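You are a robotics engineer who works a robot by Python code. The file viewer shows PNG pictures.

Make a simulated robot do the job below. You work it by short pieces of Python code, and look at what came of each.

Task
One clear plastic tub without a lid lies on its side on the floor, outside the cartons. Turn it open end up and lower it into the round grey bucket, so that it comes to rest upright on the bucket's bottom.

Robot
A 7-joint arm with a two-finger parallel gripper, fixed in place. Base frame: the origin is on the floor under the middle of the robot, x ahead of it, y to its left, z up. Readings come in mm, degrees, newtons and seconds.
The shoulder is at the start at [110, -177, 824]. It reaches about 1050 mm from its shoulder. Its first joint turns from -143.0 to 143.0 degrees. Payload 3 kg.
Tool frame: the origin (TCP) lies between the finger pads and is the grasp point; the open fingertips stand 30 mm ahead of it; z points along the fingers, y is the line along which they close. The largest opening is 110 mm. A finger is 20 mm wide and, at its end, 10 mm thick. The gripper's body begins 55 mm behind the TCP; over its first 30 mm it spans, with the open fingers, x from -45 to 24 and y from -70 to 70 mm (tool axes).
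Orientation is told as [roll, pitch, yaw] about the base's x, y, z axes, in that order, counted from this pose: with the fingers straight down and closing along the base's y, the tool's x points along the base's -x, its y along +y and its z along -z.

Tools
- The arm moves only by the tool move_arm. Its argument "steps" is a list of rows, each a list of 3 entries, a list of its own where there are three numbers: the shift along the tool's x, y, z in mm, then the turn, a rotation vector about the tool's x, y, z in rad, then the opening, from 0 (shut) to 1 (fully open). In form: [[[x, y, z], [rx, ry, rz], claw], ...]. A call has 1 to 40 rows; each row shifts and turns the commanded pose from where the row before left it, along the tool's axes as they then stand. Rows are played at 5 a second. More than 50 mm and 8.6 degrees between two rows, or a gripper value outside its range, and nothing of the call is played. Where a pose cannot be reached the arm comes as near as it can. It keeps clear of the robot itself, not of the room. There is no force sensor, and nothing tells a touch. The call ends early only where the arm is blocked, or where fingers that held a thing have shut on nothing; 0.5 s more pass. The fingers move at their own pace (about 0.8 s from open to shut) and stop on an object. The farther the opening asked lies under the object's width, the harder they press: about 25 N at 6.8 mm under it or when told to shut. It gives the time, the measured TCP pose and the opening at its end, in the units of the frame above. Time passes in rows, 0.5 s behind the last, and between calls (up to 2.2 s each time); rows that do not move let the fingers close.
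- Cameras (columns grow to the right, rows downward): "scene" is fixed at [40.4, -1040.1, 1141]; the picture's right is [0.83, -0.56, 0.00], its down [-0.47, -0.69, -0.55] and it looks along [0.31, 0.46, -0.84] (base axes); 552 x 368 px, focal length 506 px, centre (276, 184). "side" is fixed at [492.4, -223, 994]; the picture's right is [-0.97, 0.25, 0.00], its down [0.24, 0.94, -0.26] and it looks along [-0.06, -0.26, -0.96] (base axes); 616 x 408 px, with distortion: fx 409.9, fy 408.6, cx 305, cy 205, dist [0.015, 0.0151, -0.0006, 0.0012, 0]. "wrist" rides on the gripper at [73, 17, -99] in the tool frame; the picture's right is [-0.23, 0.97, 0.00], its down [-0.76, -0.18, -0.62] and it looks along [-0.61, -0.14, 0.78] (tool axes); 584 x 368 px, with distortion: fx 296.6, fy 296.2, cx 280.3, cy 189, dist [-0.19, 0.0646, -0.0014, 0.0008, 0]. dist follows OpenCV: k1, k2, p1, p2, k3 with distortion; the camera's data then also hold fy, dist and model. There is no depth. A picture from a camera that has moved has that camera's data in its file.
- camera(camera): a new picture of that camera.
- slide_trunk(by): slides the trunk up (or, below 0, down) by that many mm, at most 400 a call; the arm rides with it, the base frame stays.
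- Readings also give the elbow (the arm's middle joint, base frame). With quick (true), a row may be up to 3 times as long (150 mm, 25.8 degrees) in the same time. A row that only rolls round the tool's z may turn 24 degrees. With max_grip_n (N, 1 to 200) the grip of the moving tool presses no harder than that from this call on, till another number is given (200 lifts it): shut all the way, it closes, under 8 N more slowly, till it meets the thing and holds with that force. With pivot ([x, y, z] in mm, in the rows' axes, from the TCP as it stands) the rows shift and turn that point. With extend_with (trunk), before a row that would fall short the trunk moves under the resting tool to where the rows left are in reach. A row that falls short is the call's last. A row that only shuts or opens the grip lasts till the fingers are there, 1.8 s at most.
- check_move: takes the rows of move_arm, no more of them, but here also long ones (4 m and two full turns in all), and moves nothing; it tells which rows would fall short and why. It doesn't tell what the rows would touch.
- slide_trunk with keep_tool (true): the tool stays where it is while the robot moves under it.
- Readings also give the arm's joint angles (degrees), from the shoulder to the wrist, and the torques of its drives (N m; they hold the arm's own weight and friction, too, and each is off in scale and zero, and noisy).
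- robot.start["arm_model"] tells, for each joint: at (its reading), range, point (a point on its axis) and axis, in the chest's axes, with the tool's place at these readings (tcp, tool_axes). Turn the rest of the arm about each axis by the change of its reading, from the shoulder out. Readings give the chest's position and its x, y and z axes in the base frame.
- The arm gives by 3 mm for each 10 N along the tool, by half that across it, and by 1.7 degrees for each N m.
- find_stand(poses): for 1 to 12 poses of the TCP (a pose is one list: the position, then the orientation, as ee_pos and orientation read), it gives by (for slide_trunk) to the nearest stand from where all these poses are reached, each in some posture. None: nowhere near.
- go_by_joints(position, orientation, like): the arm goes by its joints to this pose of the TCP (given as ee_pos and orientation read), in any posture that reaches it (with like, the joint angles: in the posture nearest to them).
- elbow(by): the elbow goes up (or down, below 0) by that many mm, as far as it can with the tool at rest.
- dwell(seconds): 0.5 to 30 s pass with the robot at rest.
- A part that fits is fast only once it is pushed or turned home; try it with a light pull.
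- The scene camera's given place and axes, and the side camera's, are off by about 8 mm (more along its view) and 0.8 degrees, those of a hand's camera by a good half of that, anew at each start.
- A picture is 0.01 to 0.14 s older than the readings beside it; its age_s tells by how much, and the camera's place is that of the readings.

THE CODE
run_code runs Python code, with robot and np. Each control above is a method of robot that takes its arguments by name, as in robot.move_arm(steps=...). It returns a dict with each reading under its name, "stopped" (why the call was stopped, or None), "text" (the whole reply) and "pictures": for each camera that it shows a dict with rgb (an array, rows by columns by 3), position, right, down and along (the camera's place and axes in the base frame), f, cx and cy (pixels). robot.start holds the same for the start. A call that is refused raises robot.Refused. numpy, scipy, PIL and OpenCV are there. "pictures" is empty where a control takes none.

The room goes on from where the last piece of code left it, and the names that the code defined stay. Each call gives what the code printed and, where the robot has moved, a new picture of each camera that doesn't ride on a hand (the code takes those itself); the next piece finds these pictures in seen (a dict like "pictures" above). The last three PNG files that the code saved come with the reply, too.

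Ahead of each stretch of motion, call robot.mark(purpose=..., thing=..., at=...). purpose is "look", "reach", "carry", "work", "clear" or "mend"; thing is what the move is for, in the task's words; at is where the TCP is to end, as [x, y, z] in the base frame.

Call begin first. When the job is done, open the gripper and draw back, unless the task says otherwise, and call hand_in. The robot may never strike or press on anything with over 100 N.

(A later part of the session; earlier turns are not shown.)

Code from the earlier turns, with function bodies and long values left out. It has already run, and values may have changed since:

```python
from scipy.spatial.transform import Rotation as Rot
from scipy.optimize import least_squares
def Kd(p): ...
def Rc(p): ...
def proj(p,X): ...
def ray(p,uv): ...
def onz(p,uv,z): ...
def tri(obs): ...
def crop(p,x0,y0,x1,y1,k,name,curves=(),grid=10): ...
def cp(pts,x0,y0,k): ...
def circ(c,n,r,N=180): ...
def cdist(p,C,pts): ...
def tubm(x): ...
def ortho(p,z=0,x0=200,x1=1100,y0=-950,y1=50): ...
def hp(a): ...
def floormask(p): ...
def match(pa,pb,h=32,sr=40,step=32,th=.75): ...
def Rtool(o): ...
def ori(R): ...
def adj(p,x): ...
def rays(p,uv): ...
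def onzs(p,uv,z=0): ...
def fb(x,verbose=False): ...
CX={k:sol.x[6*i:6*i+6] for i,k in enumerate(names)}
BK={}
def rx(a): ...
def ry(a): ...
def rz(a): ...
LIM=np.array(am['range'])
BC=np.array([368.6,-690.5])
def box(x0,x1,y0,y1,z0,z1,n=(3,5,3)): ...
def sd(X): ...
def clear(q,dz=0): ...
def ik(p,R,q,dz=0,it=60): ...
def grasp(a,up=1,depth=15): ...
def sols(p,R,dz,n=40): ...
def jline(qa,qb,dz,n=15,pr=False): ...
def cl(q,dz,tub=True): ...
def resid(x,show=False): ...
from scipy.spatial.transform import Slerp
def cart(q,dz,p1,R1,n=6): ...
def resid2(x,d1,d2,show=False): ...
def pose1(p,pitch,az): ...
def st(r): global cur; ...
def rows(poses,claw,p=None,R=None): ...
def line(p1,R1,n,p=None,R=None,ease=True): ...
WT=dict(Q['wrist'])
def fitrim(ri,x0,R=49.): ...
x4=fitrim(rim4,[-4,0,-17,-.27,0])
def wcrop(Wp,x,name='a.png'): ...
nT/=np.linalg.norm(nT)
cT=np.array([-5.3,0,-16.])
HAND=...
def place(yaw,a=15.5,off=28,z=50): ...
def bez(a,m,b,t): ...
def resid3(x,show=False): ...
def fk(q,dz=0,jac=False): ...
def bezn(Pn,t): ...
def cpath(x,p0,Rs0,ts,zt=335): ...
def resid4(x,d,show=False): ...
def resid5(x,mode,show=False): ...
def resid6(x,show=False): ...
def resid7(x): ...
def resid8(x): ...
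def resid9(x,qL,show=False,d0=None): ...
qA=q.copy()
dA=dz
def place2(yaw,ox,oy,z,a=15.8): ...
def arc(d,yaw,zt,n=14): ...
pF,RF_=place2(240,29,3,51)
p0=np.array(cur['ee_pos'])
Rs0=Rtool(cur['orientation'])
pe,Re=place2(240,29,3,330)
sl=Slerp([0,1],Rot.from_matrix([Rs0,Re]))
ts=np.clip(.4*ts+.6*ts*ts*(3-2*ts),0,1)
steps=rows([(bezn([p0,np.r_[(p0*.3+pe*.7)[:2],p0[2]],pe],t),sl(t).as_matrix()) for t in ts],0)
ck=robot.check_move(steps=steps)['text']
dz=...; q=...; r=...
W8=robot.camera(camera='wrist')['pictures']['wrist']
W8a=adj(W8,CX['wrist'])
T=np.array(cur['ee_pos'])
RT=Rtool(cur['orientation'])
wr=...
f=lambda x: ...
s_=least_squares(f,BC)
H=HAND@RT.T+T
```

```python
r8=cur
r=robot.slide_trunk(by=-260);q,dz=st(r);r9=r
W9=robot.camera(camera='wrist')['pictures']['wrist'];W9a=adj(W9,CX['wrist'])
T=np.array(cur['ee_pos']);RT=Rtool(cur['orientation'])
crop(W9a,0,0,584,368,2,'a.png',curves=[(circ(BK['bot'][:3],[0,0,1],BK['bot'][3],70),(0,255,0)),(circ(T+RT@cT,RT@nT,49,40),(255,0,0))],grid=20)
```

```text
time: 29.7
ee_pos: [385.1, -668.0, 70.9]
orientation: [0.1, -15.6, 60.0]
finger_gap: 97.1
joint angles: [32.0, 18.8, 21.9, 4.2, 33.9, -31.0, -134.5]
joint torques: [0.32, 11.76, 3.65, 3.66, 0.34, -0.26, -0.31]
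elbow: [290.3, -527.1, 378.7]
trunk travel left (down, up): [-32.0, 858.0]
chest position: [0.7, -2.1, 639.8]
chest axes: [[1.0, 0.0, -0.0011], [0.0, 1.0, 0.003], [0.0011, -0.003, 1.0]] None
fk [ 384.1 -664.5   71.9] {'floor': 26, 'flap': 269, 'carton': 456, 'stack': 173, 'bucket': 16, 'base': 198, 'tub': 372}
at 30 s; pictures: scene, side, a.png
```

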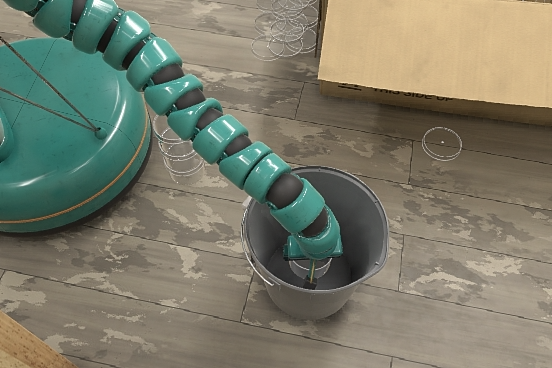

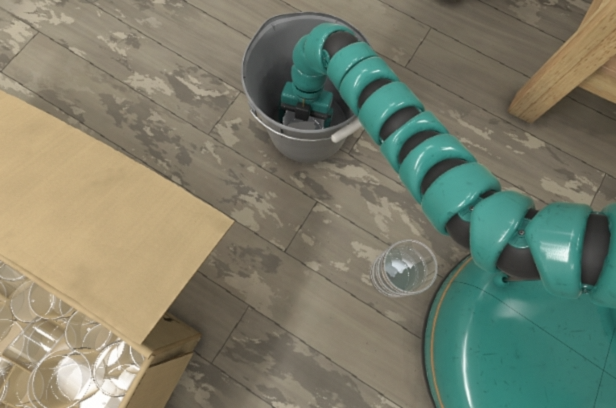

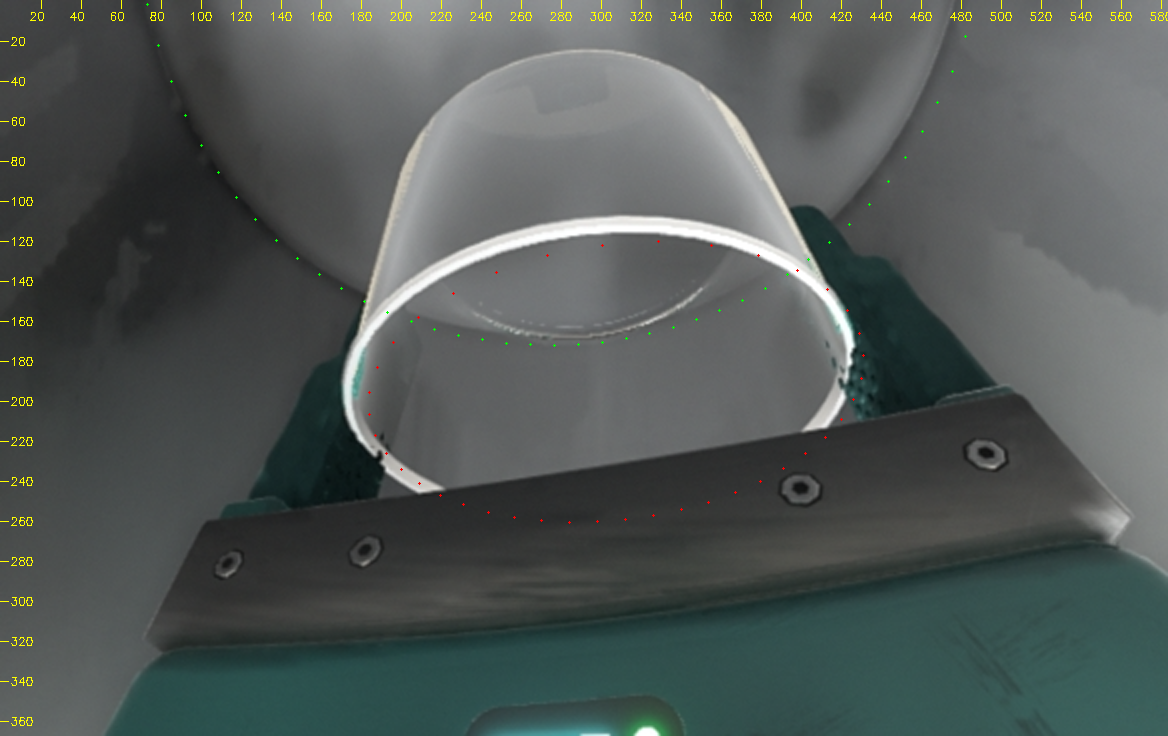

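```python
from scipy.ndimage import map_coordinates,gaussian_filter,gaussian_filter1d
def wcam(rr,Wp):
    T=np.array(rr['ee_pos']);RT=Rtool(rr['orientation']);c=dict(WT);c['rgb']=Wp['rgb'];c['position']=T+RT@WT['position'];c['right'],c['down'],c['along']=Rc(WT)@RT.T;return c
W9b=wcam(r9,W9)
g=gaussian_filter(W9['rgb'].astype(float).mean(2),1.)
ctr=np.array([275,-20.]);pts=[]
for a in np.radians(np.r_[np.arange(10,42,4),np.arange(122,172,4)]):
    rr=np.arange(170,215,.25);d=np.array([np.cos(a),np.sin(a)]);uv=ctr+rr[:,None]*d
    v=map_coordinates(g,[uv[:,1],uv[:,0]],order=1);dv=gaussian_filter1d(v,5,order=1);i=np.argmin(dv[8:-8])+8;pts.append(uv[i])
pts=np.array(pts);print(np.round(pts))
for cam in (W9a,W9b):
  for Rr in (100,102.4):
    s_=least_squares(lambda x:cdist(cam,circ(x,[0,0,1],Rr),pts),BK['bot'][:3],loss='soft_l1');print(Rr,np.round(s_.x,1),s_.fun.std())
tb=cp([(440,115),(480,80),(530,57),(590,50),(650,60),(700,87)],0,0,2);tb2=cp([(470,320),(520,335),(570,339),(620,332),(670,314)],0,0,2)
s_=least_squares(lambda x:cdist(WT,circ(x[:3],nT,x[3]),np.vstack([tb,tb2])),np.r_[cT-62*nT,47]);print(s_.x,s_.fun.std(),T+RT@s_.x[:3],T+RT@(cT-62*nT),RT@nT)
im=np.clip((W9['rgb'].astype(float)-40)*2.2,0,255).astype(np.uint8);c=dict(W9b);c['rgb']=im
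crop(c,60,0,500,200,3,'a.png',curves=[(circ(T+RT@(cT-62*nT),RT@nT,47.2,40),(255,0,0)),(onzs(W9b,pts,5),(0,255,0))],grid=20)
```

```text
[[472.  15.]
 [468.  28.]
 [462.  41.]
 [456.  53.]
 [450.  65.]
 [442.  76.]
 [434.  87.]
 [426.  98.]
 [174. 142.]
 [163. 135.]
 [152. 127.]
 [142. 118.]
 [132. 109.]
 [122.  99.]
 [114.  89.]
 [108.  76.]
 [ 99.  66.]
 [ 94.  53.]
 [ 90.  40.]
 [ 85.  27.]
 [ 79.  15.]]
100 [ 369.5 -693.     2.7] 0.668692370616404
102.4 [ 370.5 -691.6   -0.8] 0.6686923682761908
100 [ 368.9 -688.6    3.2] 0.6772494296019511
102.4 [ 3.699e+02 -6.872e+02 -3.000e-01] 0.6772494284748493
[-246.21850382  -44.09248574  622.25892917  234.37402578] 0.8376448673653755 [ 624.59793396 -339.19015492 -462.29667972] [ 385.4150292  -667.50891123   25.73624029] [0.0017771  0.00305718 0.99999375]
at 30 s; pictures: a.png
```

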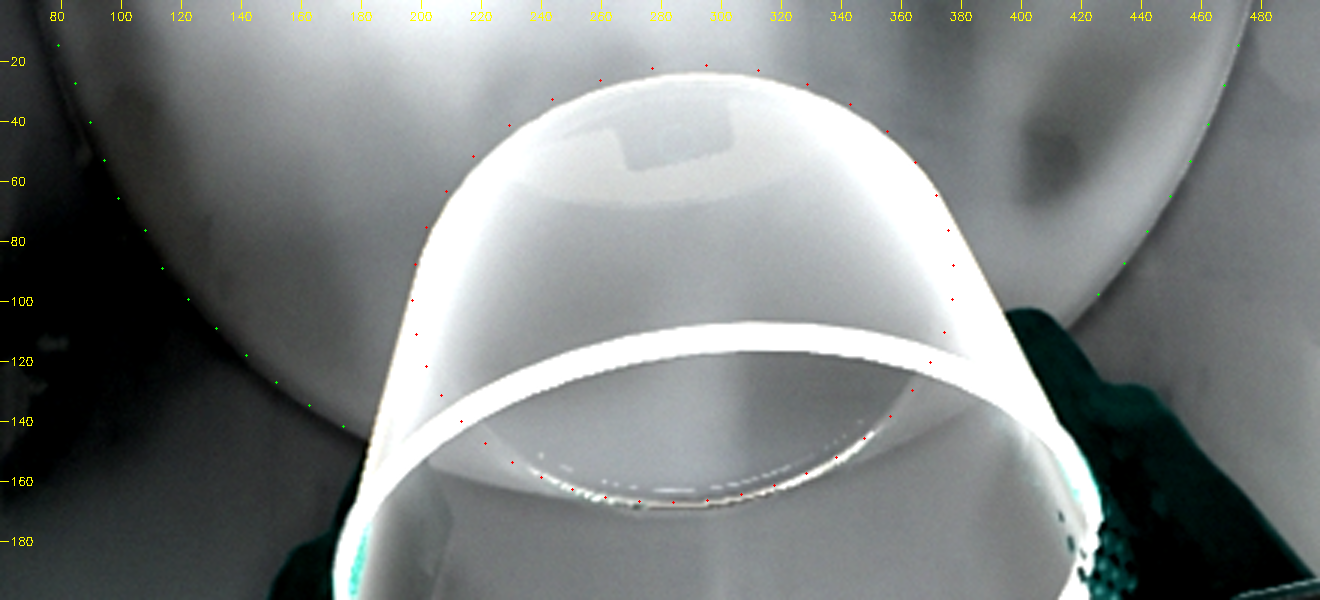

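```python
steps=rows([(T-[0,0,k],RT) for k in (5,11,16,19,21,22)],0)
r=robot.move_arm(steps=steps);q,dz=st(r);r10=r
W10=robot.camera(camera='wrist')['pictures']['wrist'];wcrop(W10,x4)
print(W10['position']-W9['position'])
```

```text
time: 31.1
ee_pos: [384.9, -668.2, 51.8]
orientation: [-0.2, -15.3, 60.1]
finger_gap: 97.1
joint angles: [36.1, 19.2, 19.0, 3.4, 30.8, -29.5, -135.3]
joint torques: [0.55, 4.76, 2.63, -0.76, -0.06, 1.37, -0.36]
elbow: [290.7, -534.1, 372.8]
joints allow a turn about the tool's z of: [310.0, -40.0]
trunk travel left (down, up): [-32.0, 858.0]
chest position: [0.5, -1.8, 640.0]
chest axes: [[1.0, 0.0001, -0.0008], [-0.0001, 1.0, 0.0025], [0.0008, -0.0025, 1.0]] None
fk [ 384.5 -665.6   52. ] {'floor': 6, 'flap': 267, 'carton': 459, 'stack': 174, 'bucket': 14, 'base': 202, 'tub': 371}
[ -0.6   0.3 -18.9]
at 31 s; pictures: scene, side, a.png
```

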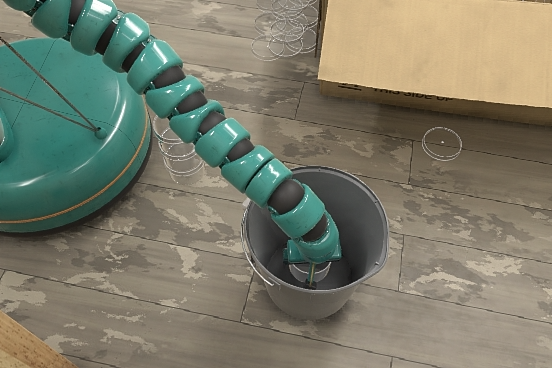

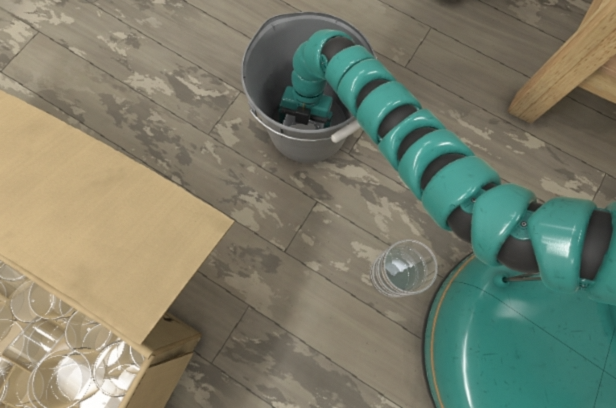

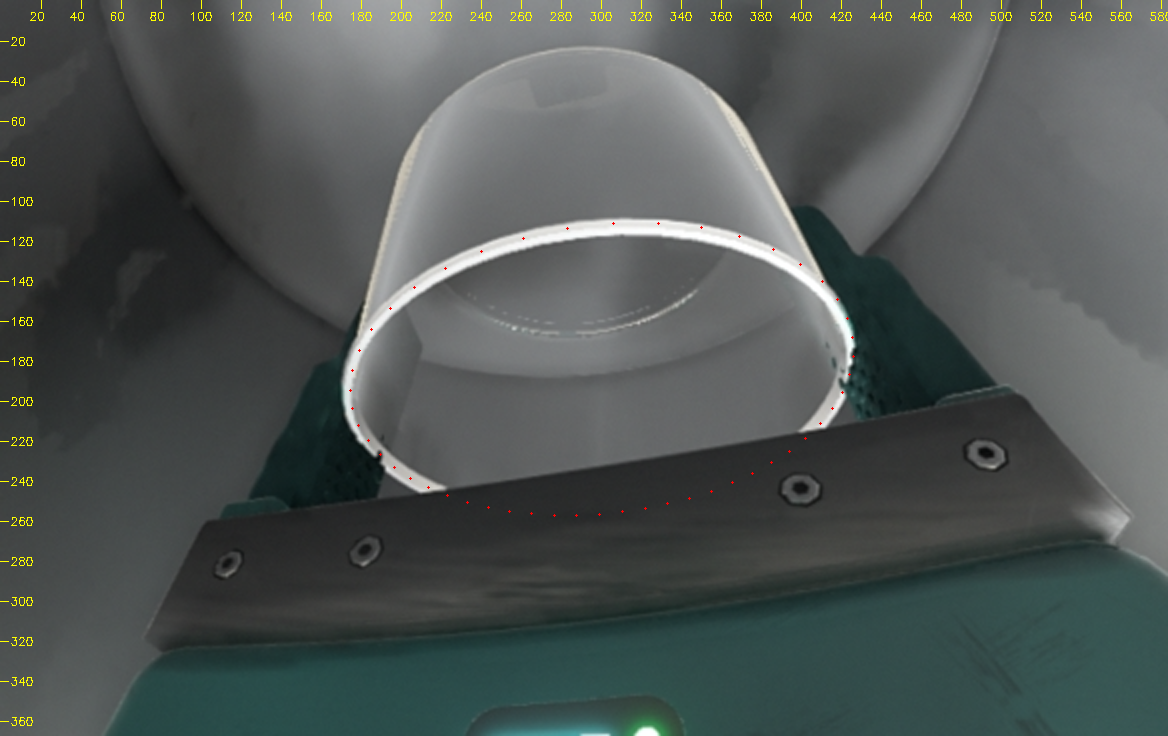

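```python
robot.mark(purpose='clear',thing='clear plastic tub in the round grey bucket',at=[385.,-668.,400.])
r=robot.move_arm(steps=[[[0,0,0],[0,0,0],1.0]]);q,dz=st(r)
W11=robot.camera(camera='wrist')['pictures']['wrist'];wcrop(W11,x4,'a.png')
if r['finger_gap']>108 and r['stopped'] is None:
    r=robot.slide_trunk(by=350);q,dz=st(r)
    W12=robot.camera(camera='wrist')['pictures']['wrist']
    cv=[(circ([385,-668,68],[0,0,1],49,30),(255,0,0)),(circ(BK['rim'][:3],[0,0,1],BK['rim'][3],60),(0,255,0))]
    SE={k:robot.camera(camera=k)['pictures'][k] for k in ('scene','side')}
    crop(adj(SE['scene'],CX['scene']),230,155,400,330,6,'b.png',curves=cv)
    crop(adj(SE['side'],CX['side']),230,0,395,170,6,'c.png',curves=cv)
```

```text
time: 31.8
ee_pos: [384.6, -667.3, 48.2]
orientation: [0.1, -15.6, 60.1]
finger_gap: 110.0
joint angles: [36.9, 19.4, 18.6, 3.3, 30.2, -29.4, -135.5]
joint torques: [0.38, 12.35, 2.58, 3.62, 0.34, -0.2, -0.36]
elbow: [287.6, -531.5, 368.5]
joints allow a turn about the tool's z of: [310.0, -40.0]
trunk travel left (down, up): [-32.0, 858.0]
chest position: [0.7, -2.2, 639.7]
chest axes: [[1.0, -0.0001, -0.0011], [0.0001, 1.0, 0.0031], [0.0011, -0.0031, 1.0]] None
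fk [ 384.8 -668.3   52.9] {'floor': 7, 'flap': 268, 'carton': 460, 'stack': 176, 'bucket': 12, 'base': 204, 'tub': 373}
time: 36.4
ee_pos: [384.2, -666.8, 398.1]
orientation: [0.1, -15.7, 60.1]
finger_gap: 110.0
joint angles: [36.5, 19.5, 18.7, 2.9, 30.1, -29.2, -135.9]
joint torques: [-0.63, 12.13, 2.92, 3.8, 0.5, -0.08, -0.27]
elbow: [291.2, -532.7, 720.2]
trunk travel left (down, up): [-382.0, 508.0]
chest position: [1.7, -3.5, 989.4]
chest axes: [[1.0, 0.0, -0.0011], [0.0, 1.0, 0.0031], [0.0011, -0.0031, 1.0]] None
fk [ 383.8 -664.2  398.7] {'floor': 353, 'flap': 271, 'carton': 507, 'stack': 348, 'bucket': 103, 'base': 446, 'tub': 466}
at 36 s; pictures: scene, side, a.png, b.png, c.png
```

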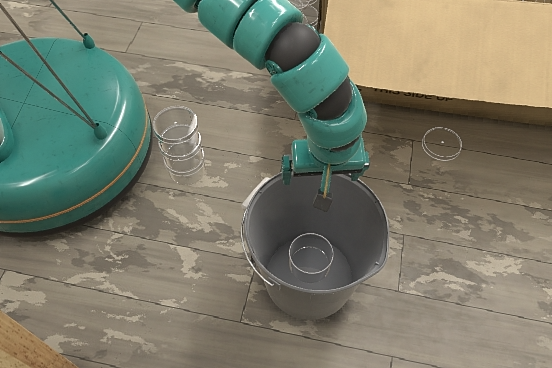

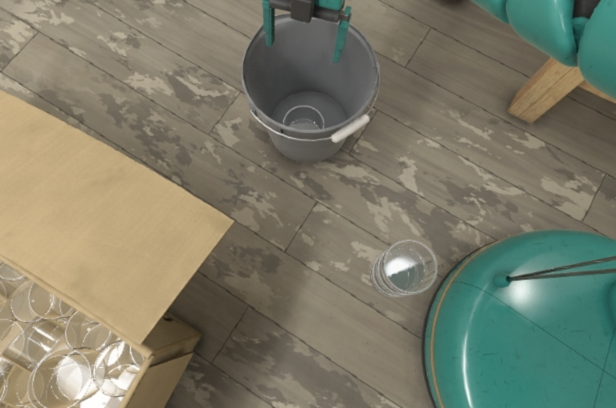

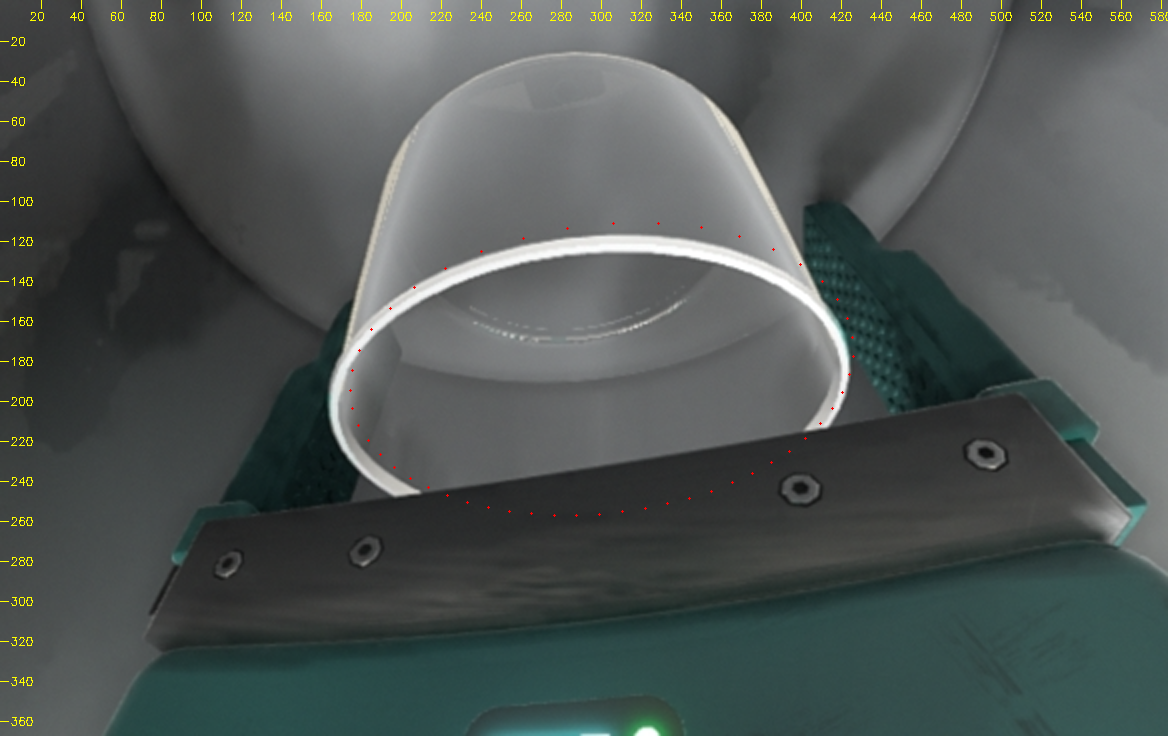

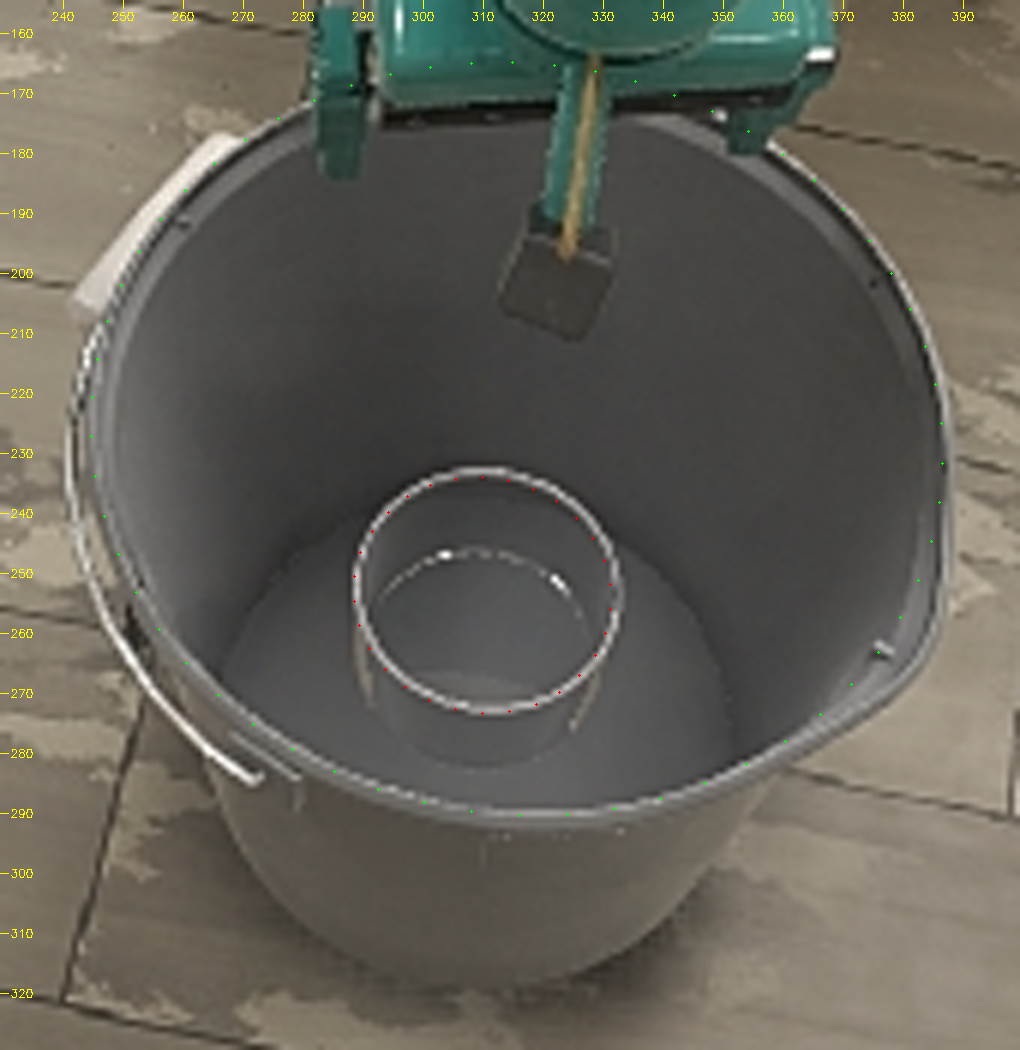

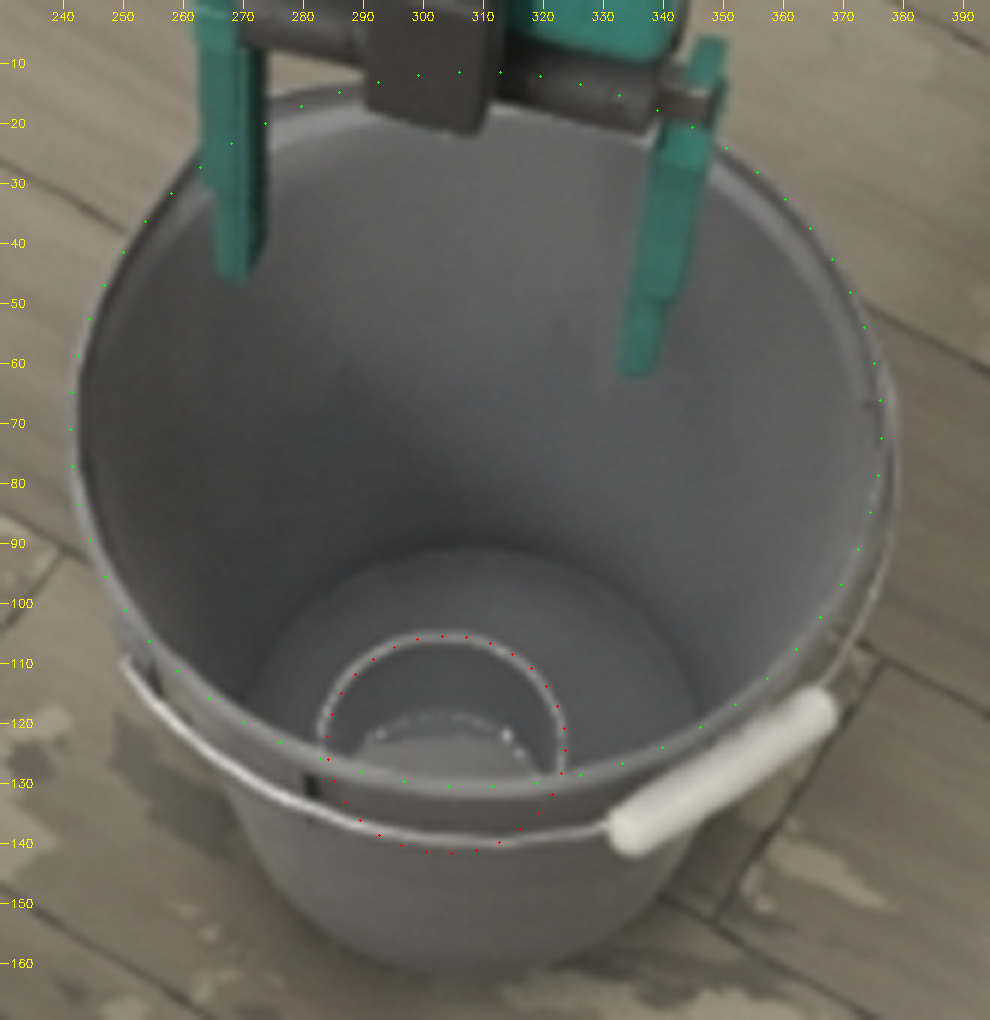

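Request:
hand_in()

```text
Handed in.
```

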